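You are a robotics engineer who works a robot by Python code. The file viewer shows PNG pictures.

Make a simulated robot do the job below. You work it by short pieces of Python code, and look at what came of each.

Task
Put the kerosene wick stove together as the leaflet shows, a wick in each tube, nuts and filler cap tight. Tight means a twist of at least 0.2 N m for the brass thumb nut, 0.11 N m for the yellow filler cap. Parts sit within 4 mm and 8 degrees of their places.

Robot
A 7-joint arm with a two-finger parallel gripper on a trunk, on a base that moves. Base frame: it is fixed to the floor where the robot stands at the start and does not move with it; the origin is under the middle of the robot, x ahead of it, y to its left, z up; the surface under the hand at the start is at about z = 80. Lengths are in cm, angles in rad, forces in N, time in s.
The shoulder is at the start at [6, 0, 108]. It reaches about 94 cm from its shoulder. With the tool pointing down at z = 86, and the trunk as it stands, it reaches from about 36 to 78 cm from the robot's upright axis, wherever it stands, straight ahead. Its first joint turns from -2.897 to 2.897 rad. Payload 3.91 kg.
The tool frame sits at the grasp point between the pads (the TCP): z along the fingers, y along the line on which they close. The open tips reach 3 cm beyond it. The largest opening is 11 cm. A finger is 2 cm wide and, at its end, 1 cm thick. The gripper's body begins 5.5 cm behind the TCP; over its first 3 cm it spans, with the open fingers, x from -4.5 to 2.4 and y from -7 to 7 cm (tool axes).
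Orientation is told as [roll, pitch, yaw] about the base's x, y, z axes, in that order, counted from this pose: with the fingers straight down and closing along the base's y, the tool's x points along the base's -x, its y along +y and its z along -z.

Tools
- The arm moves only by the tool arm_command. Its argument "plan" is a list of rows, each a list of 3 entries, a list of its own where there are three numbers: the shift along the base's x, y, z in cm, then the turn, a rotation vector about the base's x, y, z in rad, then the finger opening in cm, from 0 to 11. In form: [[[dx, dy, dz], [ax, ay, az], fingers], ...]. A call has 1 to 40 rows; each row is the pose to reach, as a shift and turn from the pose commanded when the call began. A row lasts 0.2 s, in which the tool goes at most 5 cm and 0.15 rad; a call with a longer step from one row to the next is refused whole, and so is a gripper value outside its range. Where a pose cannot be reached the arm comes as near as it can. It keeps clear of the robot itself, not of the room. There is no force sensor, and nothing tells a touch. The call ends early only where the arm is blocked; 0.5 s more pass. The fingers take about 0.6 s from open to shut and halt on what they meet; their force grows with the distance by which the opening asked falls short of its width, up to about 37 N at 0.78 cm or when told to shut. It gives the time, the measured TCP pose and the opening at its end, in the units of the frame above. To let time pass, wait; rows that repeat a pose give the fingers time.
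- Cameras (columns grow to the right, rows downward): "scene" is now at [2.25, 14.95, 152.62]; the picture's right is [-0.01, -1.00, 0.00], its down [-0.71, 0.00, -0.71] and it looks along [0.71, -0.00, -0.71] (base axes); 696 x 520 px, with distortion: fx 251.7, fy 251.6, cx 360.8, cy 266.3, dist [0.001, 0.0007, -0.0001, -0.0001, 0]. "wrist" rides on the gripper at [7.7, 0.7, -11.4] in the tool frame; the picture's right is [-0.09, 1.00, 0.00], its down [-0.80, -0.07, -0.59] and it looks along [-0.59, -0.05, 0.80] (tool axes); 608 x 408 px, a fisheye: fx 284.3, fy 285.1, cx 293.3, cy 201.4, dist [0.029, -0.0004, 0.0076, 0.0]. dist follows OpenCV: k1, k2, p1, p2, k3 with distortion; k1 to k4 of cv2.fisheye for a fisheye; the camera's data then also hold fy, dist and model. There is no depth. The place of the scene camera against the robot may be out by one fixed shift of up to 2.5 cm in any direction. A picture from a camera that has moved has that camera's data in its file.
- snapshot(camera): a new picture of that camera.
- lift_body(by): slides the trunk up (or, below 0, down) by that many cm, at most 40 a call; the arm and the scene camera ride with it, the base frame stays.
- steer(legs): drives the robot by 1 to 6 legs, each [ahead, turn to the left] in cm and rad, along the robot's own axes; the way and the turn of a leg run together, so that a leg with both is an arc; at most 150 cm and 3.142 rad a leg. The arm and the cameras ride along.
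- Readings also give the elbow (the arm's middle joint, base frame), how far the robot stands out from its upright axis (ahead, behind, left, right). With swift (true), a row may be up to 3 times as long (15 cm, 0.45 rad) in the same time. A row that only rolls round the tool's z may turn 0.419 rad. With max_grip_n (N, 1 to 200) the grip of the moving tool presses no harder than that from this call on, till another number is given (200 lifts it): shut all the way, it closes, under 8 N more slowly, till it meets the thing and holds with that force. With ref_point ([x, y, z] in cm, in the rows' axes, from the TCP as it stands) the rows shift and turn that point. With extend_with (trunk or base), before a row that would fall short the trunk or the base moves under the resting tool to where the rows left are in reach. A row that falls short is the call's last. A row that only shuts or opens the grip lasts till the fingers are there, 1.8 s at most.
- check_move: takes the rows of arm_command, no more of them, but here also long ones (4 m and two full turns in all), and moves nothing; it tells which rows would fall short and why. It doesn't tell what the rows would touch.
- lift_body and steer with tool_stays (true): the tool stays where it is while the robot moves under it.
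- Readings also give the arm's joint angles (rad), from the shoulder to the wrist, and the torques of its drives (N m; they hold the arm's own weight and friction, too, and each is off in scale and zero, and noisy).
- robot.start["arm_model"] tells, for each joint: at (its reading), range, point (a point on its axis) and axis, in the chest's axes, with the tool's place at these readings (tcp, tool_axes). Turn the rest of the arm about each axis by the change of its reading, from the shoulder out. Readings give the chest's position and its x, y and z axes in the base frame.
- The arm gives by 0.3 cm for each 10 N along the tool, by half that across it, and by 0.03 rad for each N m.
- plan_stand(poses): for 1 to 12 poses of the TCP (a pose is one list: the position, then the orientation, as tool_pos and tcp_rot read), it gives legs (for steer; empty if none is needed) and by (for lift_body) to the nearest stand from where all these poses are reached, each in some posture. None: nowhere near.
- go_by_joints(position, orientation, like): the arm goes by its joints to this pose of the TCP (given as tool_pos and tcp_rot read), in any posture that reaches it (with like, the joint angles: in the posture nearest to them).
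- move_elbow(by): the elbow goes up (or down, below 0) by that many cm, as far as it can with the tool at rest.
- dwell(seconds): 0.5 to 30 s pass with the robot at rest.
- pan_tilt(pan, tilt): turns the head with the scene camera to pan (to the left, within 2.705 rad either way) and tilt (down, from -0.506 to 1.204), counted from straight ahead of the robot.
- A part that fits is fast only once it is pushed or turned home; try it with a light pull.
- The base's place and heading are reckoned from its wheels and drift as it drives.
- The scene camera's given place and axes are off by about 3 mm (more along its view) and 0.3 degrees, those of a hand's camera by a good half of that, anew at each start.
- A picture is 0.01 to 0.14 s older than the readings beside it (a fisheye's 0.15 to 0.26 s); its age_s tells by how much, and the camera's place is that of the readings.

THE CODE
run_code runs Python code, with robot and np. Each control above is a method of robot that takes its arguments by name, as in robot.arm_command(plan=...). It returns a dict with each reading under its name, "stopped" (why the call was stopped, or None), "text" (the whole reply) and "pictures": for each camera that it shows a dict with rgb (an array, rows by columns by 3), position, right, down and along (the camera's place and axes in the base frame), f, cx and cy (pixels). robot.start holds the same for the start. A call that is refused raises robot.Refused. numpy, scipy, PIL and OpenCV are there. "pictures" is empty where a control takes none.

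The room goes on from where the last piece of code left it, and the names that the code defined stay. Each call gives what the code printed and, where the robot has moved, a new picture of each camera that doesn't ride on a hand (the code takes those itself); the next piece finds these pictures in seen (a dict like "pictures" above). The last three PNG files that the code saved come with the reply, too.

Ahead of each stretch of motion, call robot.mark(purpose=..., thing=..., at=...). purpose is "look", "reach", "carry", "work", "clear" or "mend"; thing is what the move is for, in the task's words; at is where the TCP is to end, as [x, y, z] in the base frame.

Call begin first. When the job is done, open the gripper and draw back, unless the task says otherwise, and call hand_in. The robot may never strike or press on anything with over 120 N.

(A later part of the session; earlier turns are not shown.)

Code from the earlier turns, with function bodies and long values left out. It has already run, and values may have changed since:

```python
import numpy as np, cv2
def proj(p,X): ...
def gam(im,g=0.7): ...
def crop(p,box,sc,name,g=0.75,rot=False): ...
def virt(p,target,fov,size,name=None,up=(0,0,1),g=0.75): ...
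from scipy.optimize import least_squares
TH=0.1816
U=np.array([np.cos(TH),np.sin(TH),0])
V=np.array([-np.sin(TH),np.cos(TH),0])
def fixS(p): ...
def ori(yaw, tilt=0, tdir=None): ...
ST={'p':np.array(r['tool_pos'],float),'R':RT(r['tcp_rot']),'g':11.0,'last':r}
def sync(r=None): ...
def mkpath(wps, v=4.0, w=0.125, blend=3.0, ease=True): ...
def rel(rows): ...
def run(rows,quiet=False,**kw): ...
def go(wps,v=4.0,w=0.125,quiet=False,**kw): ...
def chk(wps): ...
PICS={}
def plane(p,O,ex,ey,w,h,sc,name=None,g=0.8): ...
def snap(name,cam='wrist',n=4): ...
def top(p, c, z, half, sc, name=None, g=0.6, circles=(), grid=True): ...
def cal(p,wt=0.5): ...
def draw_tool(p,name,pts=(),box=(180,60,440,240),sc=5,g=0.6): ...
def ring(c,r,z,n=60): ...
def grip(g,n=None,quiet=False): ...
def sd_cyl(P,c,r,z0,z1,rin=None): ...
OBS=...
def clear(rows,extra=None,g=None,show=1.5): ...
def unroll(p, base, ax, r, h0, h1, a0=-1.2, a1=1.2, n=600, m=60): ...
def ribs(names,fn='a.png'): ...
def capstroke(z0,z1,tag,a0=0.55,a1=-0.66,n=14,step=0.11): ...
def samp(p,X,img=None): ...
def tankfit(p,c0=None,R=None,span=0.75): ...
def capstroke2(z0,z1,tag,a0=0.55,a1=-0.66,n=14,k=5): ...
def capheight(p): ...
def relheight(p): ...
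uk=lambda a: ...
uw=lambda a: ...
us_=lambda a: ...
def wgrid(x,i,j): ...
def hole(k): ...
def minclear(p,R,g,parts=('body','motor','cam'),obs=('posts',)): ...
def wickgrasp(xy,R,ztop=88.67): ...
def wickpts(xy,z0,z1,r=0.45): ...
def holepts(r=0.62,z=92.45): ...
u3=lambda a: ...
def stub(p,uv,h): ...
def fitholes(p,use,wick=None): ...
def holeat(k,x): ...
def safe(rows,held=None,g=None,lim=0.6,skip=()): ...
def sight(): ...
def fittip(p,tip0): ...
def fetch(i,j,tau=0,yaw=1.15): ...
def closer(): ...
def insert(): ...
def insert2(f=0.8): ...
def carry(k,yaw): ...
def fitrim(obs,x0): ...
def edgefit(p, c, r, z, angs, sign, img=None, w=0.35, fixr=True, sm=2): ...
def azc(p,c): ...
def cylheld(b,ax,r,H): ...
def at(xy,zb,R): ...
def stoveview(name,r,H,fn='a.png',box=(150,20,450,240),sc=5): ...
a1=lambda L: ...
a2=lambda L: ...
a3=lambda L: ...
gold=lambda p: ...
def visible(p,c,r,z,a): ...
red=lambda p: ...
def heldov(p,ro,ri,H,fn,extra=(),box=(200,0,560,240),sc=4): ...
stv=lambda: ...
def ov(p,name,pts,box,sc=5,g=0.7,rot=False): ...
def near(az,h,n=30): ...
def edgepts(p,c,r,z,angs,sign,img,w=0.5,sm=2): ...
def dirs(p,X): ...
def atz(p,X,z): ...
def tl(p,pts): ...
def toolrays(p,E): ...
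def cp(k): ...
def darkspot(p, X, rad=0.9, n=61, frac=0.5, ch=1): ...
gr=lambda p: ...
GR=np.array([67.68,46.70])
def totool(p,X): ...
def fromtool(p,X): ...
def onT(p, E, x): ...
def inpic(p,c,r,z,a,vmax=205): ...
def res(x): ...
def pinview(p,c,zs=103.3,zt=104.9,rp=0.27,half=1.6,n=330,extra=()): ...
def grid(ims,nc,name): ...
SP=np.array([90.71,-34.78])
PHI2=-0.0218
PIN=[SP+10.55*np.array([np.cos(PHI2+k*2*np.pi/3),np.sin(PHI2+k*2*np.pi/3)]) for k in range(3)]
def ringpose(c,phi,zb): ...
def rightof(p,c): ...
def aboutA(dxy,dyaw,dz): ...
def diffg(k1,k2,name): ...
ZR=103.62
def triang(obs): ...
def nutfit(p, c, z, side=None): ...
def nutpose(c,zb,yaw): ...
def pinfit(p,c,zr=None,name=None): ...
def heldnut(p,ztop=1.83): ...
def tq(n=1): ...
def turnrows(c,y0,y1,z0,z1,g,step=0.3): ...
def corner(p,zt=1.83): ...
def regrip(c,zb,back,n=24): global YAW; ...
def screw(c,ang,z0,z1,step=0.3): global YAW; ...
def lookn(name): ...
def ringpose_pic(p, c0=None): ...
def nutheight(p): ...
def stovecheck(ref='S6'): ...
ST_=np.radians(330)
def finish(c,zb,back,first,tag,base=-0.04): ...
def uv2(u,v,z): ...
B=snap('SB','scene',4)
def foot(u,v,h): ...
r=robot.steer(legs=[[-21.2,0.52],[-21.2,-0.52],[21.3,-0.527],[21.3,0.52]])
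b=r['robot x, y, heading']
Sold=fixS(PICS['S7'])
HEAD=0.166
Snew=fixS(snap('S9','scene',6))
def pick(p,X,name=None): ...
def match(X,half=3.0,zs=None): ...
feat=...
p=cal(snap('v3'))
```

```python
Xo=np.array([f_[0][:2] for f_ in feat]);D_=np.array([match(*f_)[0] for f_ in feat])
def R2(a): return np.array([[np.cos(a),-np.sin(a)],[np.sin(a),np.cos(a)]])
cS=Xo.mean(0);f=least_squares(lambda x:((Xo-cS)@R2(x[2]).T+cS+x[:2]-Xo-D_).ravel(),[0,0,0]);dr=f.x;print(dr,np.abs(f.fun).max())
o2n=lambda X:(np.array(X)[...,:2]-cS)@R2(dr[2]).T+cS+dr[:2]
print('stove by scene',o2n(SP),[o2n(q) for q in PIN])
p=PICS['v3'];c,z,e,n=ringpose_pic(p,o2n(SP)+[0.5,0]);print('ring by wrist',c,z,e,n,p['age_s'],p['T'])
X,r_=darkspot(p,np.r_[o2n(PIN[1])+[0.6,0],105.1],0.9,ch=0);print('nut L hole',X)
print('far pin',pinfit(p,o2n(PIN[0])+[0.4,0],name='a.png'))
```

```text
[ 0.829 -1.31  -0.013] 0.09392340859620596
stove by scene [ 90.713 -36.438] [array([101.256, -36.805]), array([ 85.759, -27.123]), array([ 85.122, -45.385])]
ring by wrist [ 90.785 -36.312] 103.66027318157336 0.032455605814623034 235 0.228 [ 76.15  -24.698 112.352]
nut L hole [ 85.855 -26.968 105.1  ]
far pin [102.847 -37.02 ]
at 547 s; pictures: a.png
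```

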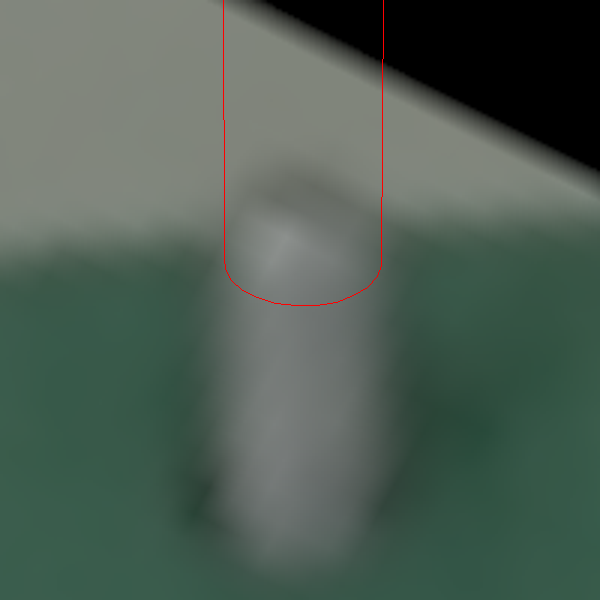

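```python
ex=np.array([0.07,0.12])
n2o=lambda P:np.c_[(P[:,:2]-ex-cS-dr[:2])@R2(-dr[2]).T+cS,P[:,2]]
OBS0=dict(OBS)
for k in OBS0: OBS[k]=(lambda f_:(lambda P:f_(n2o(P))))(OBS0[k])
SP0,PIN0=SP.copy(),[q.copy() for q in PIN]
SP=o2n(SP0)+ex;PIN=[o2n(q)+ex for q in PIN0];PHI3=PHI2+dr[2];print(SP,PIN)
vs=np.arange(-100,20,3.)
L_o=np.array([uv2(86.8,v_,139.3) for v_ in vs]);L_n=np.c_[o2n(L_o),L_o[:,2]]
ov(Sold,'a.png',[(L_o,'red')],(400,50,696,140),4);ov(Snew,'b.png',[(L_n,'red')],(330,90,626,180),4)
Y0=2.4;NB=np.array([0.06,0.03,3.33]);Re=ori(Y0)
ph=nutpose(PIN[0],106.3,Y0)[0]-1.5*Re[:,0]
wps=[(np.array([86,-28,110.8]),ori(1.95),0),(ph+[-2.2,1.6,0.1],Re,0),(ph,Re,0)]
rows=mkpath(wps,[3,2.5,0.55],w=0.13);held=cylheld(NB,np.array([0,0,-1.]),1.35,1.5);clear(rows,extra=held,g=2.55,show=6)
print(robot.check_move(plan=rel(rows))['text'])
chk([(ph,Re)]+[(nutpose(PIN[0],104,Y0-a)[0],ori(Y0-a)) for a in (0,1.9,3.8,5.76)])
```

```text
[ 90.783 -36.318] [array([101.326, -36.685]), array([ 85.829, -27.003]), array([ 85.192, -45.265])]
17 rows {('held', 'posts'): (1.3, 16), ('finger', 'posts'): (1.93, 16), ('held', 'nutL'): (2.15, 6), ('finger', 'nutL'): (2.44, 6), ('held', 'gring'): (2.68, 16), ('finger', 'gring'): (3.01, 16), ('wrist', 'shelf'): (3.76, 6), ('held', 'drum'): (3.99, 14), ('finger', 'drum'): (4.28, 16), ('held', 'osleeve'): (4.35, 11), ('finger', 'osleeve'): (4.59, 12), ('finger', 'spreader'): (4.7, 8), ('held', 'spreader'): (4.97, 9), ('held', 'isleeve'): (5.33, 9), ('finger', 'isleeve'): (5.51, 10)}
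every row is in reach
every row is in reach
at 547 s; pictures: scene, a.png, b.png
```

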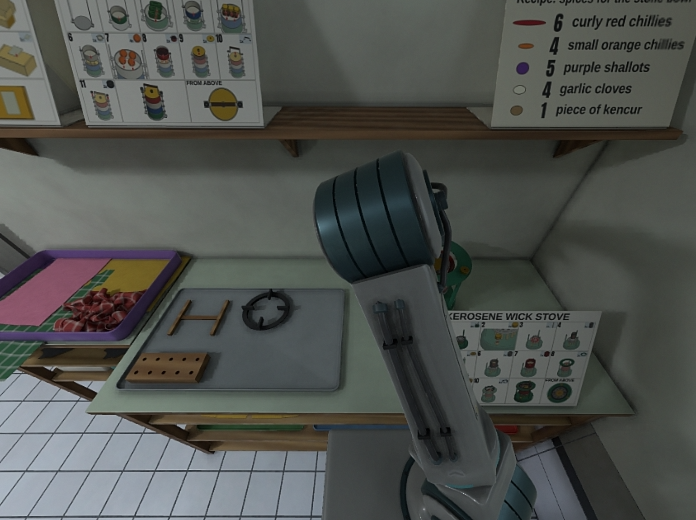

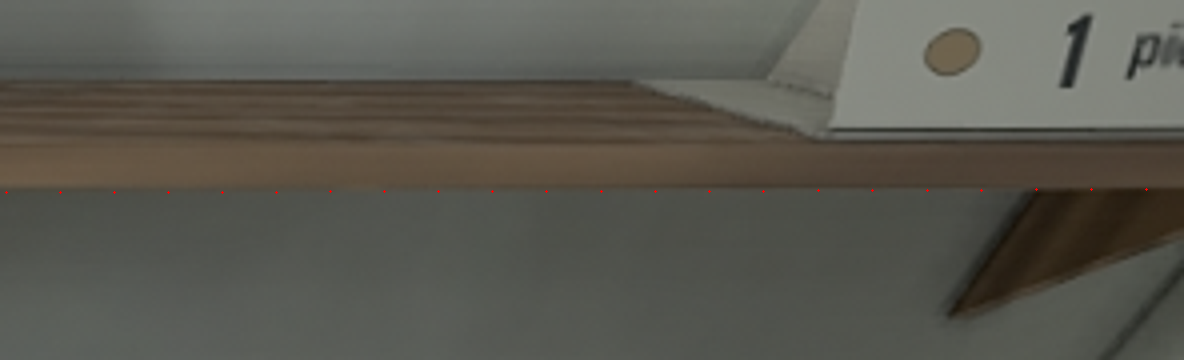

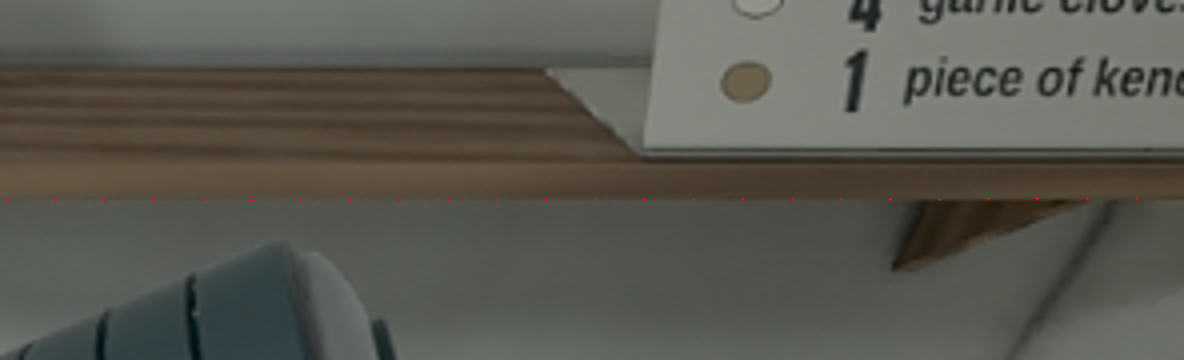

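```python
r=run(rows);print(r['elbow'],r["joints allow a turn about the tool's z of"],r['chest position'])
p=cal(snap('v4',n=6));PICS['v4']=p
x=pinfit(p,PIN[0],name='a.png');h=heldnut(p);print('pin',x,h,p['T'],ST['p'])
print(ringpose_pic(p))
crop(p,(200,40,400,220),4,'b.png',0.6,True)
```

```text
t 550.6 pos [100.04, -35.71, 109.76] rot [-0.002, 0.001, 2.407] gap 2.5 err [-0.16 -0.1   0.13] [ 0.001 -0.002  0.007] 
  q [-0.044, 1.056, -0.543, 0.759, 0.473, 1.414, -2.562] tau [0.65, -39.56, -3.91, -11.37, 0.08, -0.05, -0.08]
[65.36, -32.11, 132.36] [5.76, -0.524] [24.88, -38.3, 116.39]
pin [101.394 -36.858] (array([0.032, 0.018, 1.83 ]), np.float64(1.2845557192646768), array([0.044, 0.031, 1.83 ])) [100.086 -35.579 109.694] [100.196 -35.609 109.63 ]
(array([ 90.808, -36.458]), np.float64(103.85582389917094), np.float64(0.02521399562373272), 158)
at 551 s; pictures: scene, a.png, b.png
```

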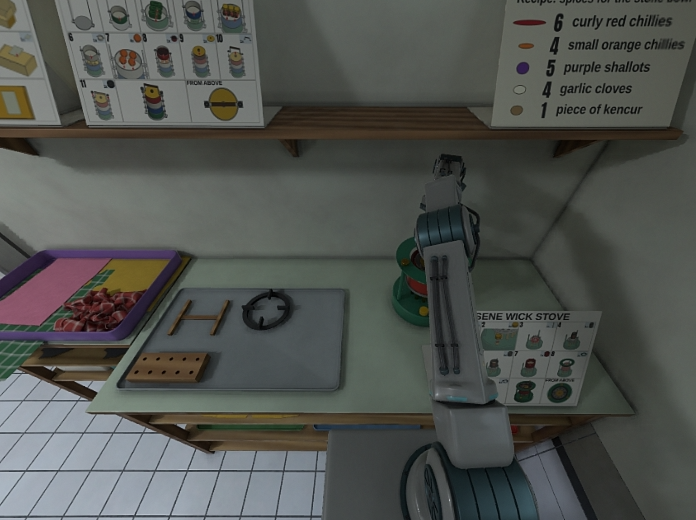

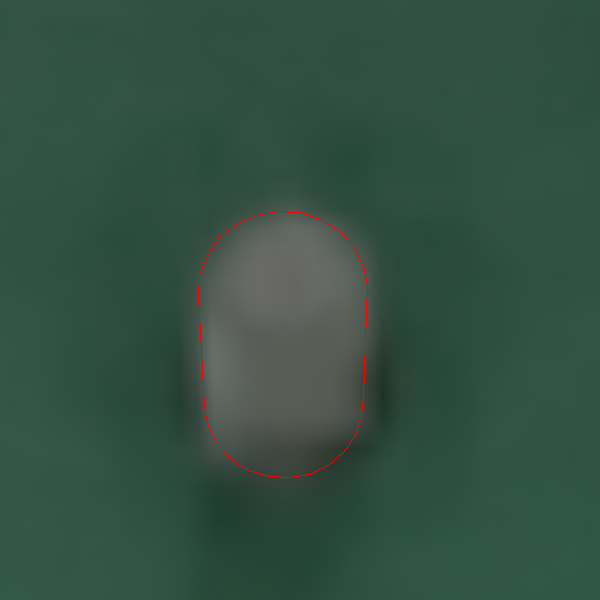

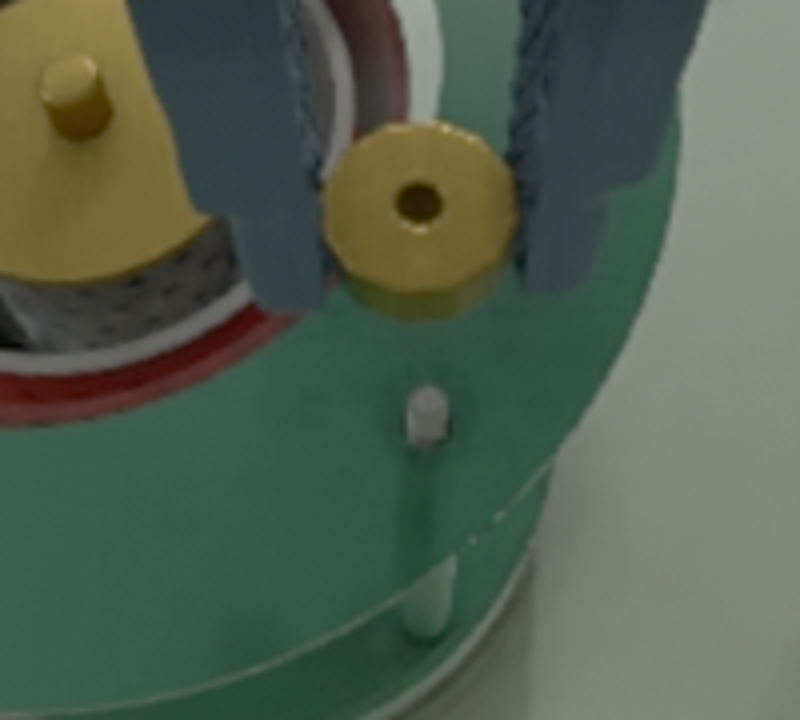

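```python
r=robot.dwell(seconds=0.5);ST['last']=r;print(r['tool_pos'],r['joint torques'])
p=cal(snap('v5',n=6));PICS['v5']=p
x=pinfit(p,PIN[0],name='a.png');h=heldnut(p);print('pin',x,h,p['T'],ST['p'])
NB=np.array([h[0][0],0.035,3.33]);d=x-fromtool(p,NB)[:2];print(d,(ST['p']+ST['R']@NB)[:2]+d)
```

```text
[100.02, -35.73, 109.74] [0.34, -39.98, -4.05, -11.28, 0.02, 0.0, -0.05]
pin [101.209 -36.782] (array([0.025, 0.02 , 1.83 ]), np.float64(1.2800209848718622), array([0.043, 0.032, 1.83 ])) [100.067 -35.592 109.674] [100.196 -35.609 109.63 ]
[ 1.146 -1.147] [101.337 -36.799]
at 551 s; pictures: scene, a.png
```

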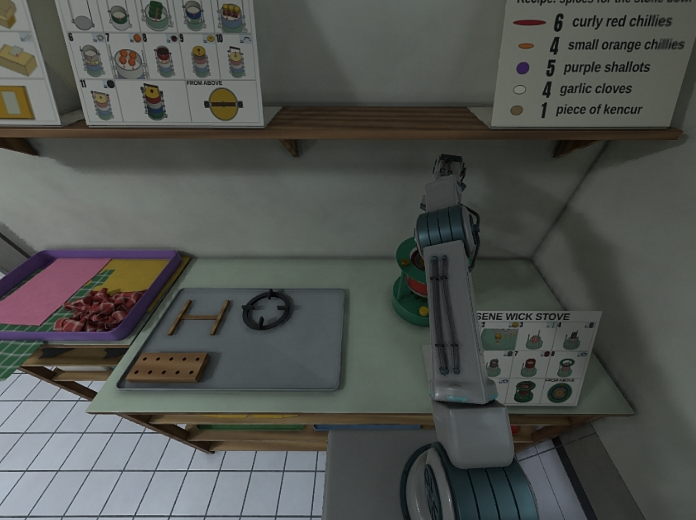

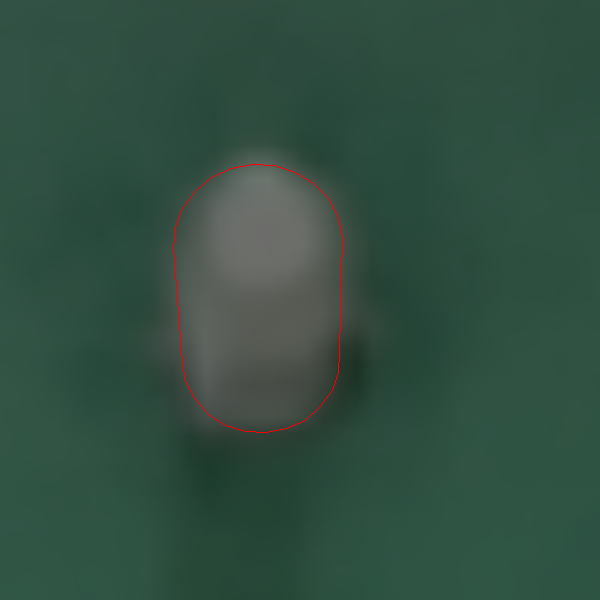

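```python
cF=np.array([101.31,-36.79])
r=go([(nutpose(cF,105.75,Y0)[0],Re,0),(nutpose(cF,105.1,Y0)[0],Re,0),(nutpose(cF,104.6,Y0)[0],Re,0)],[0.55,0.35,0.25])
t0=tq();print(t0)
if t0[1]<-38.2:
    r=go([(nutpose(cF,104.0,Y0)[0],Re,0)],0.25);print('F',(tq()[1]-t0[1])/0.71)
p=lookn('v6')
```

```text
t 553.2 pos [101.11, -36.81, 107.98] rot [-0.001, -0.001, 2.404] gap 2.5 err [-0.21 -0.06  0.05] [0.001 0.    0.004] 
  q [-0.002, 1.119, -0.527, 0.672, 0.475, 1.428, -2.559] tau [0.06, -41.51, -3.56, -11.43, 0.08, -0.08, -0.09]
[  0.06 -41.51  -3.56 -11.43   0.08  -0.08  -0.09]
t 554.2 pos [101.24, -36.7, 107.57] rot [-0.001, 0.0, 2.406] gap 2.5 err [-0.08  0.05  0.24] [ 0.001 -0.001  0.006] 
  q [-0.002, 1.122, -0.525, 0.677, 0.475, 1.421, -2.559] tau [1.5, -38.2, -3.98, -10.48, -0.12, -0.27, -0.08]
F 4.661971830985909
  nut [0.03 0.02 1.83] 1.285 corner 16.0 T [101.21 -36.64 107.55]
at 554 s; pictures: scene
```

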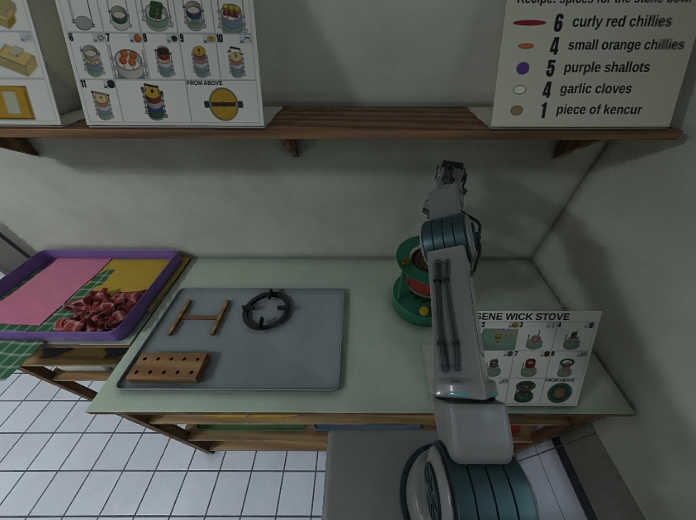

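```python
robot.mark(purpose='work',thing='brass thumb nut',at=[float(cF[0]),float(cF[1]),107.0])
cF=cF+[0,0.07];YAW=Y0
r=screw(cF,5.5,104.09,103.99);print(r['elbow']);p=lookn('v7')
NB=np.array([-0.02,0.0,3.33])
r=regrip(cF,104.08,ST_);p=lookn('v8')
r=screw(cF,ST_,104.06,103.95);p=lookn('v9')
crop(p,(200,40,400,220),4,'b.png',0.6,True)
```

```text
t 558.6 pos [101.18, -36.91, 107.43] rot [0.003, -0.002, -3.101] gap 2.5 err [-0.1  -0.22  0.11] [-0.003  0.002 -0.001] 
  q [-0.14, 1.267, -1.162, 0.675, 1.065, 1.567, 2.796] tau [-0.82, -38.49, -5.82, -6.69, 0.5, -0.31, -0.08]
[67.1, -29.23, 126.14]
  nut [0.06 0.02 1.83] 1.301 corner 15.6 T [101.17 -36.8  107.45]
t 563.9 pos [101.25, -36.88, 107.54] rot [0.004, 0.001, 2.663] gap 2.54 err [-0.08 -0.15  0.13] [-0.004  0.001  0.003] 
  q [-0.005, 1.126, -0.534, 0.677, 0.478, 1.421, -2.819] tau [0.37, -39.88, -3.53, -11.31, 0.07, 0.01, -0.02]
  nut [0.04 0.02 1.83] 1.285 corner 15.0 T [101.18 -36.82 107.53]
t 568.5 pos [101.27, -36.88, 107.54] rot [0.003, 0.001, -3.103] gap 2.54 err [-0.06 -0.16  0.26] [-0.003 -0.001 -0.003] 
  q [-0.143, 1.269, -1.166, 0.681, 1.068, 1.564, 2.796] tau [-0.8, -39.33, -5.92, -7.25, 0.44, 0.22, -0.14]
  nut [0.06 0.03 1.83] 1.292 corner 14.0 T [101.22 -36.74 107.49]
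at 568 s; pictures: scene, b.png
```

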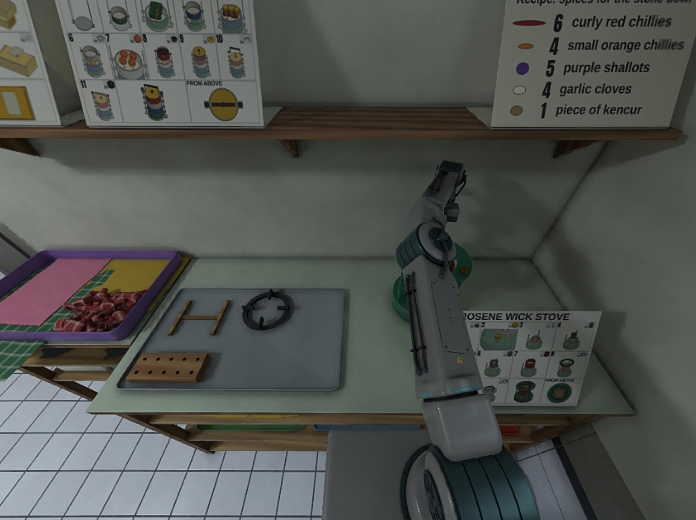

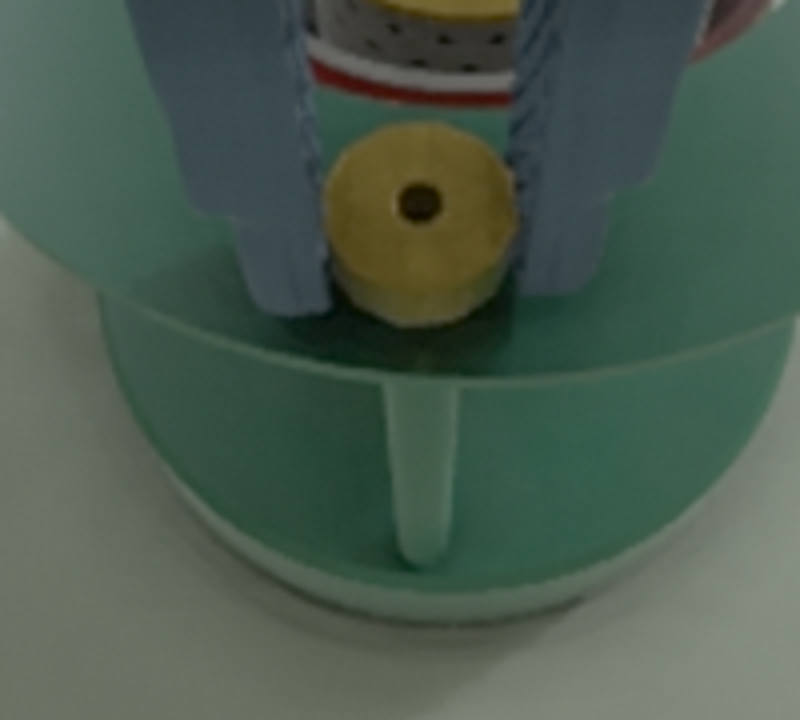

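```python
for k in ('v6','v7','v8','v9','u4','u6','u8','u10'):
    p=PICS[k]
    if k[0]=='u':
        SPn=SP;SP=SP0
    try: print(k,nutheight(p))
    finally:
        if k[0]=='u': SP=SPn
grid([cv2.resize(gam(PICS[k]['rgb'],0.6)[110:190,260:340][::-1,::-1],(400,400),interpolation=cv2.INTER_CUBIC) for k in ('v6','v8','v9','u4','u6','u8')],3,'a.png')
```

```text
v6 {'ring': array([ 90.55, -36.35, 103.69]), 'e': np.float64(0.027), 'n': 124, 'top_by_axis': np.float64(1.72), 'top_by_size': np.float64(1.85), 'tcp': np.float64(3.85)}
v7 {'ring': array([ 90.76, -35.43, 103.93]), 'e': np.float64(0.014), 'n': 53, 'top_by_axis': np.float64(1.68), 'top_by_size': np.float64(1.68), 'tcp': np.float64(3.52)}
v8 {'ring': array([ 90.61, -36.46, 103.9 ]), 'e': np.float64(0.019), 'n': 91, 'top_by_axis': np.float64(1.68), 'top_by_size': np.float64(1.61), 'tcp': np.float64(3.62)}
v9 {'ring': array([ 90.78, -35.34, 103.98]), 'e': np.float64(0.012), 'n': 51, 'top_by_axis': np.float64(1.59), 'top_by_size': np.float64(1.58), 'tcp': np.float64(3.51)}
u4 {'ring': array([ 90.78, -34.5 , 103.51]), 'e': np.float64(0.018), 'n': 135, 'top_by_axis': np.float64(1.55), 'top_by_size': np.float64(2.18), 'tcp': np.float64(4.01)}
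u6 {'ring': array([ 90.8 , -34.64, 103.65]), 'e': np.float64(0.017), 'n': 135, 'top_by_axis': np.float64(1.39), 'top_by_size': np.float64(1.97), 'tcp': np.float64(3.76)}
u8 {'ring': array([ 90.77, -34.66, 103.63]), 'e': np.float64(0.016), 'n': 136, 'top_by_axis': np.float64(1.26), 'top_by_size': np.float64(1.92), 'tcp': np.float64(3.75)}
u10 {'ring': array([ 90.75, -34.68, 103.56]), 'e': np.float64(0.016), 'n': 132, 'top_by_axis': np.float64(1.19), 'top_by_size': np.float64(1.83), 'tcp': np.float64(3.63)}
at 568 s; pictures: a.png
```

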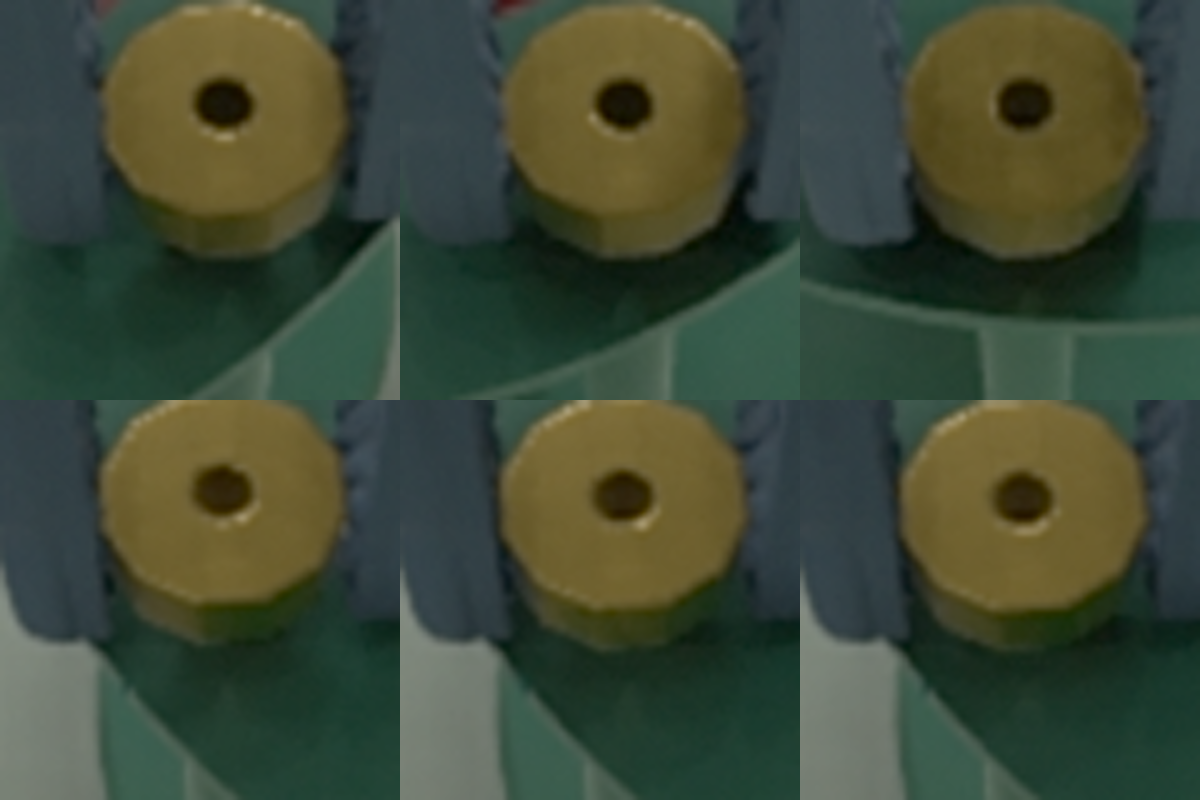

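```python
r=regrip(cF,103.92,ST_);p=lookn('v10')
r=screw(cF,ST_,103.91,103.81);p=lookn('v11');print(nutheight(p))
if r['joint torques'][6]<0.06:
    r=regrip(cF,103.79,ST_);p=lookn('v12')
    r=screw(cF,ST_,103.78,103.68);p=lookn('v13');print(nutheight(p))
crop(p,(200,40,400,220),4,'b.png',0.6,True)
```

```text
t 573.5 pos [101.31, -36.79, 107.21] rot [0.004, -0.001, 2.665] gap 2.54 err [-0.02 -0.06 -0.04] [-0.003  0.003  0.005] 
  q [-0.005, 1.129, -0.539, 0.674, 0.485, 1.421, -2.822] tau [-1.04, -42.9, -3.19, -12.32, 0.34, -0.03, -0.06]
  nut [-0.1   0.02  1.83] 1.318 corner 13.7 T [101.34 -36.72 107.22]
t 578.3 pos [101.36, -36.87, 107.16] rot [0.004, -0.002, -3.105] gap 2.52 err [ 0.03 -0.15  0.02] [-0.004  0.002 -0.005] 
  q [-0.14, 1.272, -1.166, 0.672, 1.068, 1.567, 2.803] tau [-2.04, -41.06, -5.64, -7.46, 0.68, 0.04, -0.03]
  nut [-0.09  0.02  1.83] 1.314 corner 14.5 T [101.31 -36.78 107.19]
{'ring': array([ 90.71, -36.32, 103.9 ]), 'e': np.float64(0.01), 'n': 49, 'top_by_axis': np.float64(1.53), 'top_by_size': np.float64(1.58), 'tcp': np.float64(3.29)}
t 583.5 pos [101.41, -36.79, 107.19] rot [0.005, -0.002, 2.664] gap 2.56 err [ 0.08 -0.06  0.07] [-0.004  0.004  0.004] 
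  q [0.002, 1.127, -0.513, 0.674, 0.464, 1.417, -2.815] tau [0.43, -42.92, -3.76, -12.67, 0.19, -0.28, -0.1]
  nut [-0.14  0.01  1.83] 1.314 corner 13.2 T [101.32 -36.67 107.19]
t 588.2 pos [101.32, -36.84, 107.06] rot [0.0, 0.0, -3.103] gap 2.56 err [-0.01 -0.12  0.05] [ 0.     0.    -0.003] 
  q [-0.14, 1.265, -1.141, 0.684, 1.047, 1.552, 2.798] tau [-0.13, -44.89, -8.04, -8.85, 0.35, -0.3, -0.06]
  nut [-0.12  0.01  1.83] 1.322 corner 14.5 T [101.24 -36.75 107.01]
{'ring': array([ 90.67, -36.13, 103.88]), 'e': np.float64(0.013), 'n': 49, 'top_by_axis': np.float64(1.44), 'top_by_size': np.float64(1.5), 'tcp': np.float64(3.13)}
at 588 s; pictures: scene, b.png
```

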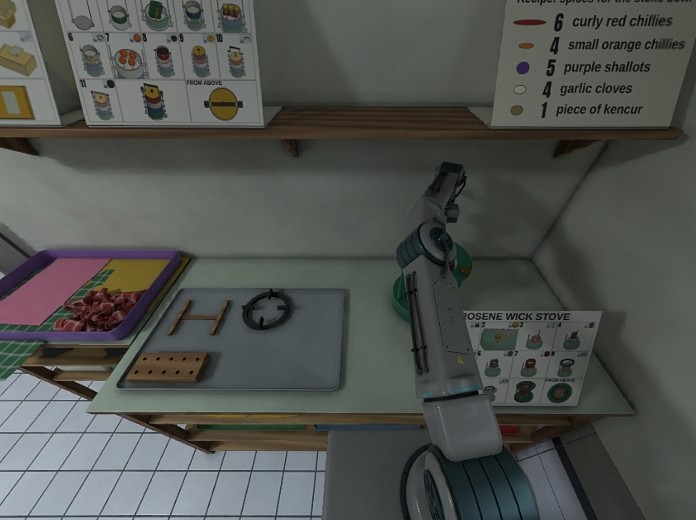

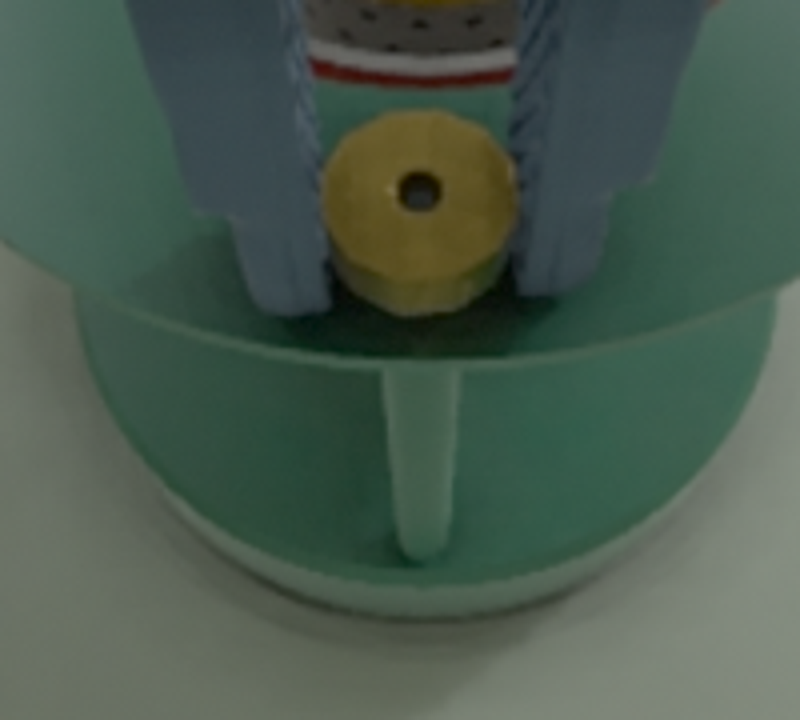

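```python
def finish(c,zb,back,first,tag,base=-0.05,n=31):
    r=regrip(c,zb,back,n);p=lookn(tag+'a');c0=corner(p);tot=0;a=first;zb-=0.03
    while True:
        r=screw(c,a,zb,zb-0.02*a,0.25 if a>0.3 else 0.08);zb-=0.02*a;tot+=a
        p=lookn(tag+'b');t=r['joint torques'][6]-base;sl=(corner(p)-c0+15)%30-15
        print('   turned',round(tot,2),'twist',round(t,2),'slip',round(sl,1))
        if t>0.32 or sl>4 or sl<-6: break
        a=0.3 if t<0.1 else 0.12
        if tot+a>back+0.1: print('end of stroke');break
    return r,p
r,p=finish(cF,103.72,np.radians(210),2.45,'v14')
crop(p,(200,40,400,220),4,'b.png',0.6,True)
```

```text
t 592.6 pos [101.2, -36.99, 107.12] rot [-0.002, -0.001, 0.566] gap 2.53 err [-0.09 -0.26  0.07] [-0.001 -0.002  0.001] 
  q [-0.08, 1.178, -0.819, 0.689, 0.745, 1.463, -0.805] tau [0.06, -40.49, -5.45, -9.5, 0.1, -0.09, -0.04]
  nut [-0.18  0.03  1.83] 1.324 corner 13.1 T [101.23 -37.   107.12]
t 595.2 pos [101.4, -36.81, 107.09] rot [-0.002, 0.001, -1.883] gap 2.53 err [ 0.08 -0.11  0.12] [0.002 0.002 0.002] 
  q [-0.122, 1.236, -1.033, 0.684, 0.951, 1.522, 1.595] tau [1.66, -38.29, -7.35, -4.13, -0.57, 0.7, 0.07]
  nut [-0.24  0.01  1.83] 1.3 corner 13.5 T [101.28 -36.71 107.05]
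   turned 2.45 twist 0.12 slip 0.4
t 596.0 pos [101.41, -36.81, 107.08] rot [0.002, -0.001, -2.0] gap 2.53 err [ 0.09 -0.11  0.11] [-0.002 -0.001  0.005] 
  q [-0.131, 1.25, -1.084, 0.681, 0.995, 1.536, 1.707] tau [1.07, -38.89, -7.25, -4.42, -0.48, 0.51, 0.14]
  nut [-0.24  0.01  1.83] 1.293 corner 13.5 T [101.32 -36.69 107.07]
   turned 2.57 twist 0.19 slip 0.4
t 597.0 pos [101.41, -36.84, 107.08] rot [0.001, 0.0, -2.115] gap 2.53 err [ 0.09 -0.14  0.11] [-0.001 -0.001  0.01 ] 
  q [-0.133, 1.251, -1.089, 0.682, 1.0, 1.536, 1.822] tau [1.69, -38.73, -7.47, -4.62, -0.5, 0.45, 0.11]
  nut [-0.22  0.01  1.83] 1.294 corner 15.0 T [101.35 -36.69 107.08]
   turned 2.69 twist 0.16 slip 1.9
t 597.8 pos [101.41, -36.86, 107.08] rot [0.003, -0.002, -2.234] gap 2.54 err [ 0.09 -0.16  0.12] [-0.003 -0.001  0.011] 
  q [-0.134, 1.251, -1.094, 0.684, 1.004, 1.536, 1.939] tau [0.82, -36.99, -6.14, -4.64, -0.15, 0.82, 0.21]
  nut [-0.2   0.01  1.83] 1.297 corner 14.9 T [101.29 -36.71 107.04]
   turned 2.81 twist 0.26 slip 1.8
t 598.6 pos [101.3, -36.82, 107.12] rot [0.004, -0.001, -2.35] gap 2.54 err [-0.02 -0.11  0.16] [-0.004 -0.002  0.015] 
  q [-0.138, 1.251, -1.1, 0.689, 1.007, 1.532, 2.051] tau [0.36, -38.63, -6.67, -5.48, 0.1, 0.33, 0.31]
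  nut [-0.15  0.01  1.83] 1.306 corner 17.0 T [101.2  -36.8  107.08]
   turned 2.93 twist 0.36 slip 3.9
at 599 s; pictures: scene, b.png
```

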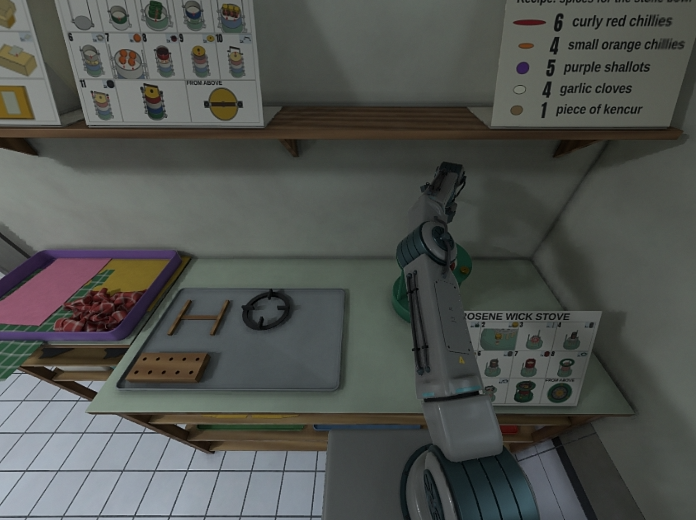

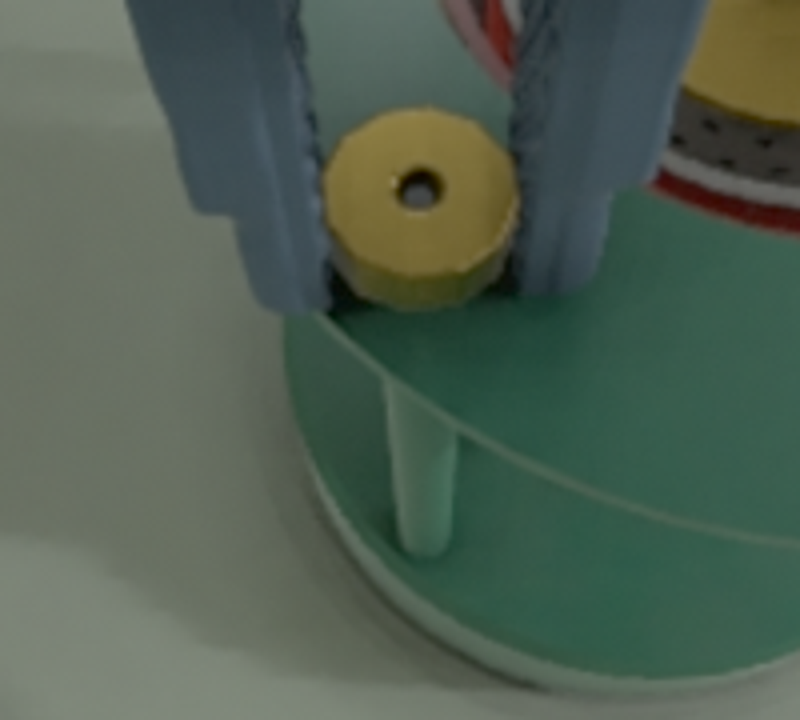

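```python
p0=ST['p'].copy()
robot.mark(purpose='clear',thing='brass thumb nut',at=[float(p0[0]),float(p0[1]),109.8])
grip(4.0)
OBS['nutF']=lambda P: sd_cyl(P,PIN[0],1.35,103.6,105.1)
p=cal(snap('v15'));PICS['v15']=p
draw_tool(p,'c.png',[(ring(SP,12.33,ZR),'red'),(ring(SP,7.77,ZR),'red'),(ring(SP,12,80),'cyan')],box=(60,0,460,240),sc=3)
PS0=np.array([74,23.5])
for k,q in PICS.items():
    if q['rgb'].shape[1]!=608 or (k[0]=='v' and k not in('v1','v2')): continue
    uv=proj(q,ring(PS0,8.5,82,36));ok=(uv[:,0]>5)&(uv[:,0]<603)&(uv[:,1]>5)&(uv[:,1]<215)
    if ok.mean()>0.3 and np.linalg.norm(q['position'][:2]-PS0)<45: print(k,ok.mean().round(2),np.round(q['position'],0),end=' | ')
top(Sold,PS0,82,12,36,'a.png',0.5,circles=[(*PS0,8.5)])
```

```text
t 599.2 pos [101.19, -36.79, 107.01] rot [0.005, 0.002, -2.362] gap 4.04 err [-0.13 -0.08  0.05] [-0.002 -0.005  0.003] 
  q [-0.14, 1.25, -1.1, 0.698, 1.009, 1.532, 2.059] tau [0.33, -40.84, -7.2, -6.68, 0.02, -0.06, -0.03]
B 0.33 [ 72. -16. 123.] | C1 0.44 [ 81.  25. 101.] | C2 0.36 [81. 23. 93.] | C3 0.36 [81. 23. 93.] | K0 1.0 [ 45.  29. 108.] | K1 0.44 [ 44.  29. 102.] | K2 0.44 [ 44.  29. 102.] | G10 0.72 [ 48.  29. 102.] | G01 0.5 [ 43.  33. 102.] | G11 0.58 [ 48.  33. 102.] | G02 0.33 [ 43.  37. 102.] | G12 0.42 [ 47.  38. 102.] | M1 0.78 [ 55.  17. 101.] | M2 0.75 [ 55.  17. 101.] | d1 0.31 [ 58.  14. 108.] | d2 0.31 [ 58.  13. 103.] | d3 0.31 [ 58.  13. 115.] |
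at 599 s; pictures: scene, c.png, a.png
```

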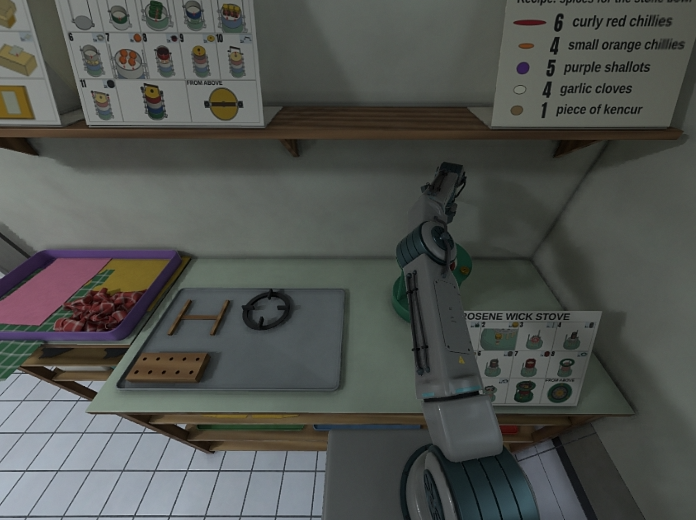

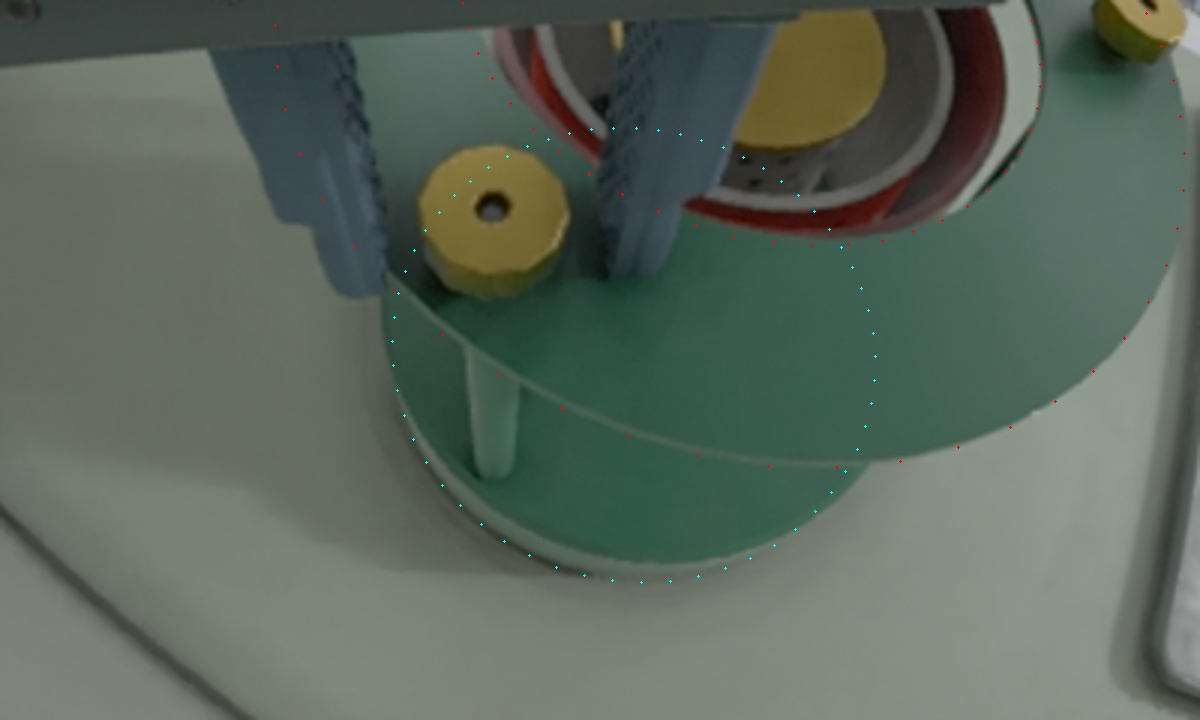

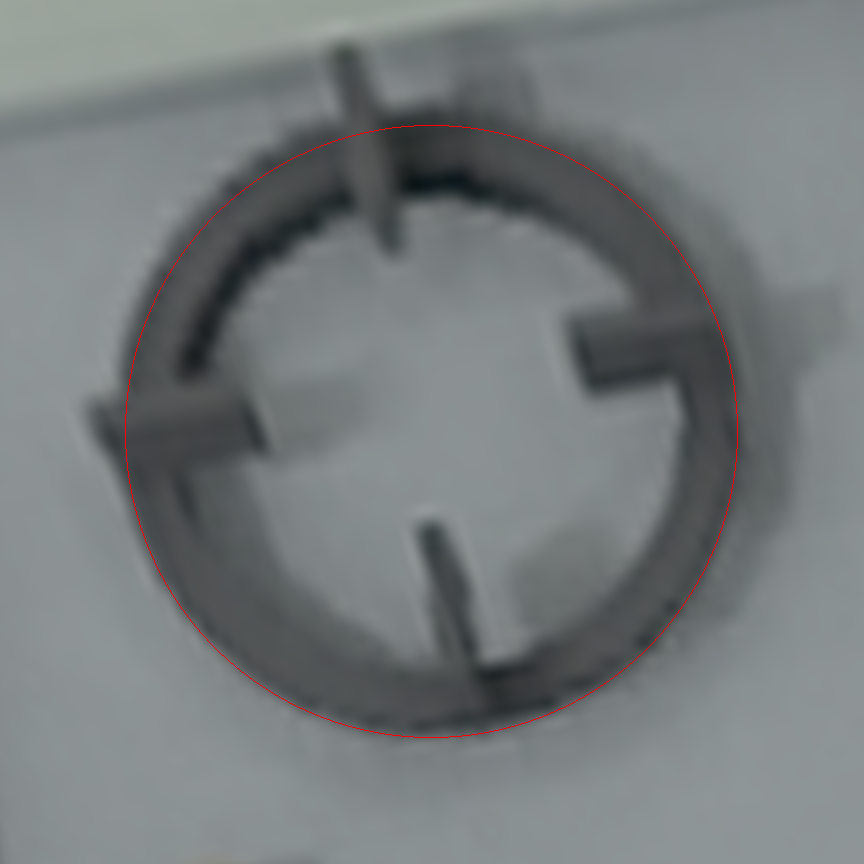

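```python
ims=[]
for k in ('K0','G10','M1','C1','C2','d1'):
    q=cp(k);X=np.r_[PS0,81.8];d=np.linalg.norm(X-q['position']);ims.append(virt(q,X,2*np.degrees(np.arctan(11.5/d)),(520,420),None,(0,0,1),0.5))
grid(ims,3,'a.png')
for k in ('W1','w1','P2','k0','A','B'):
    print(k,k in PICS,k in globals())
BL=np.array([52.6,-38.2,80.6]);TL=np.array([67.7,-35.8,105.7]);up_=(TL-BL)/np.linalg.norm(TL-BL)
Sn=fixS(snap('S10','scene',12))
BLn=np.r_[o2n(BL),BL[2]]
plane(Sn,BLn+up_*10-V*9,-V,-up_,35,11,40,'b.png',0.7)
```

```text
W1 False True
w1 False True
P2 False True
k0 False True
A True True
B True True
at 599 s; pictures: a.png, b.png
```

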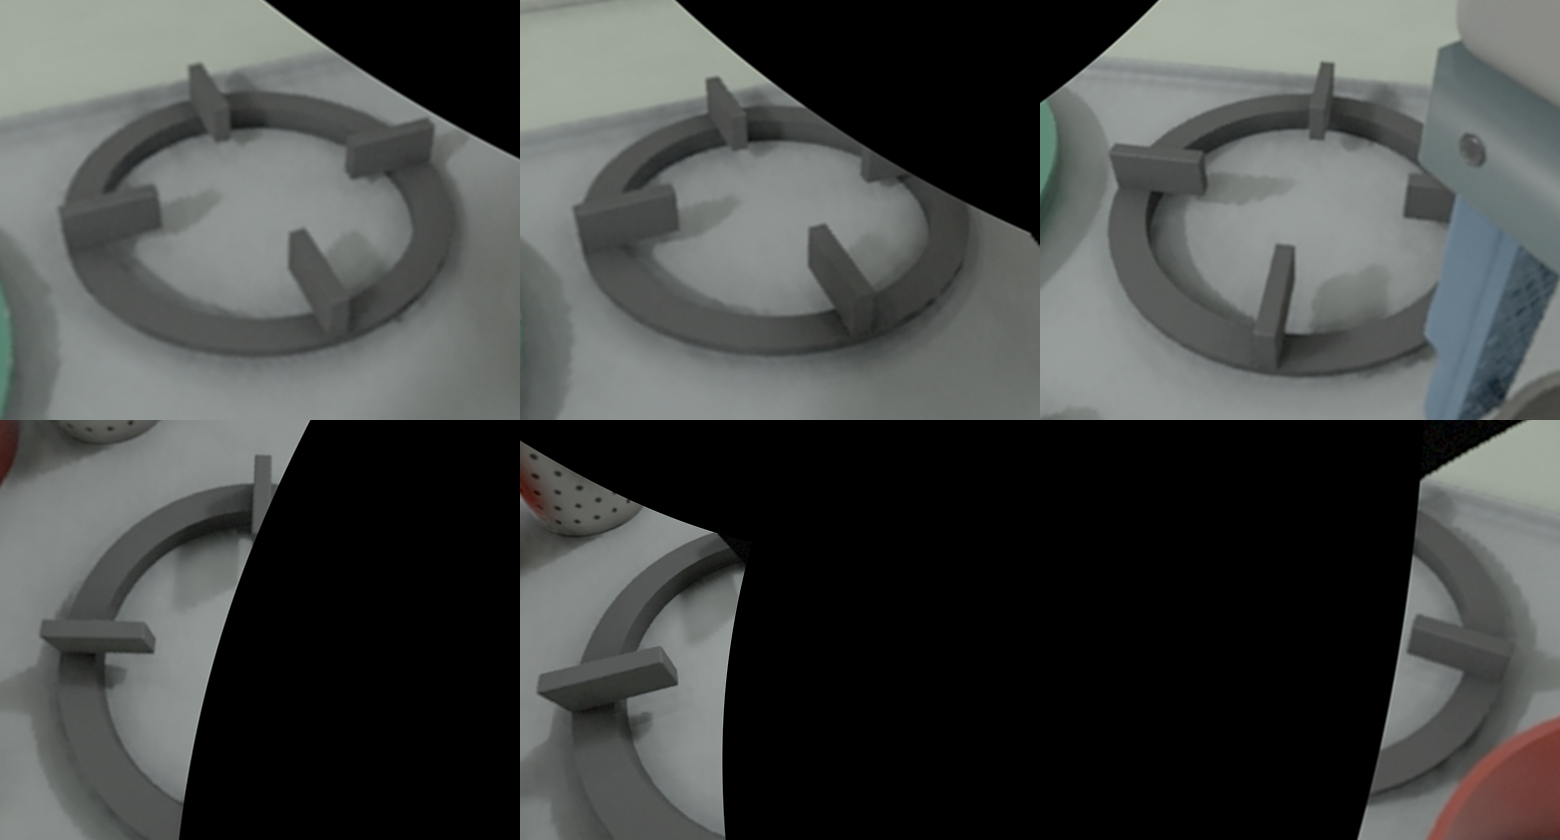

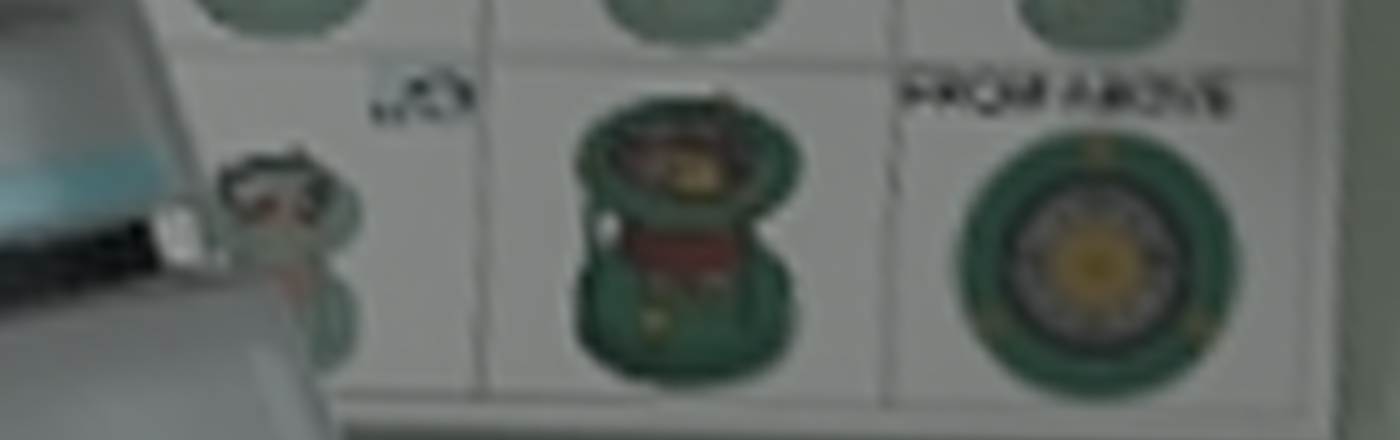

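```python
for k in ('W1','w1','P2','k0'):
    o=globals()[k];print(k,type(o),np.round(o['position']) if isinstance(o,dict) and 'position' in o else '')
cands=[]
Xl=BL+up_*4-V*37.5
for k,q in list(PICS.items())+[(k,globals()[k]) for k in ('W1','w1','P2','k0') if isinstance(globals()[k],dict) and 'rgb' in globals()[k]]:
    d=Xl-np.array(q['position']);uv=proj(q,Xl[None])[0];nrm=np.cross(-V,up_)
    if 10<uv[0]<q['rgb'].shape[1]-10 and 5<uv[1]<q['rgb'].shape[0]-5 and np.dot(d,q['along'])>0 and np.dot(d,nrm)<0: cands.append((round(float(np.linalg.norm(d))),k,round(float(-np.dot(d,nrm)/np.linalg.norm(d)),2),uv.round()))
print(sorted(cands,key=lambda t:t[0])[:14])
```

```text
W1 <class 'dict'> [ 51.  -3. 126.]
w1 <class 'dict'> [ 51.  -3. 126.]
P2 <class 'dict'> [ 21.  -0. 152.]
k0 <class 'dict'> [ 45.  29. 108.]
[(33, 'L1', 0.67, array([77., 85.])), (92, 'd1', 0.02, array([278., 393.])), (93, 'd3', 0.06, array([279., 373.])), (100, 'S9', 0.63, array([555., 385.])), (100, 'S10', 0.63, array([555., 385.])), (109, 'S2', 0.54, array([659., 374.])), (109, 'S3', 0.54, array([659., 374.])), (109, 'S4', 0.54, array([659., 374.])), (109, 'S5', 0.54, array([659., 374.])), (109, 'S6', 0.54, array([659., 374.])), (109, 'S7', 0.54, array([659., 374.])), (109, 'Sx', 0.54, array([659., 374.])), (109, 'S8', 0.54, array([659., 374.])), (109, 'SB', 0.66, array([ 72., 312.]))]
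at 599 s; pictures: none, as the robot has not moved
```

```python
q=PICS['L1'];plane(q,BL+up_*10-V*9,-V,-up_,35,11,42,'b.png',0.7)
ims=[]
for k in ('K0','M1'):
    ims.append(top(cp(k),PS0,81.6,11,32,None,0.5,circles=[(*PS0,8.7),(*PS0,7.0)]))
grid(ims,2,'a.png')
ims=[]
for k in ('K0','M1'):
    ims.append(top(cp(k),PS0,83.5,11,32,None,0.5,circles=[(*PS0,8.5),(*PS0,4.2)]))
grid(ims,2,'c.png')
```

```text
at 599 s; pictures: b.png, a.png, c.png
```

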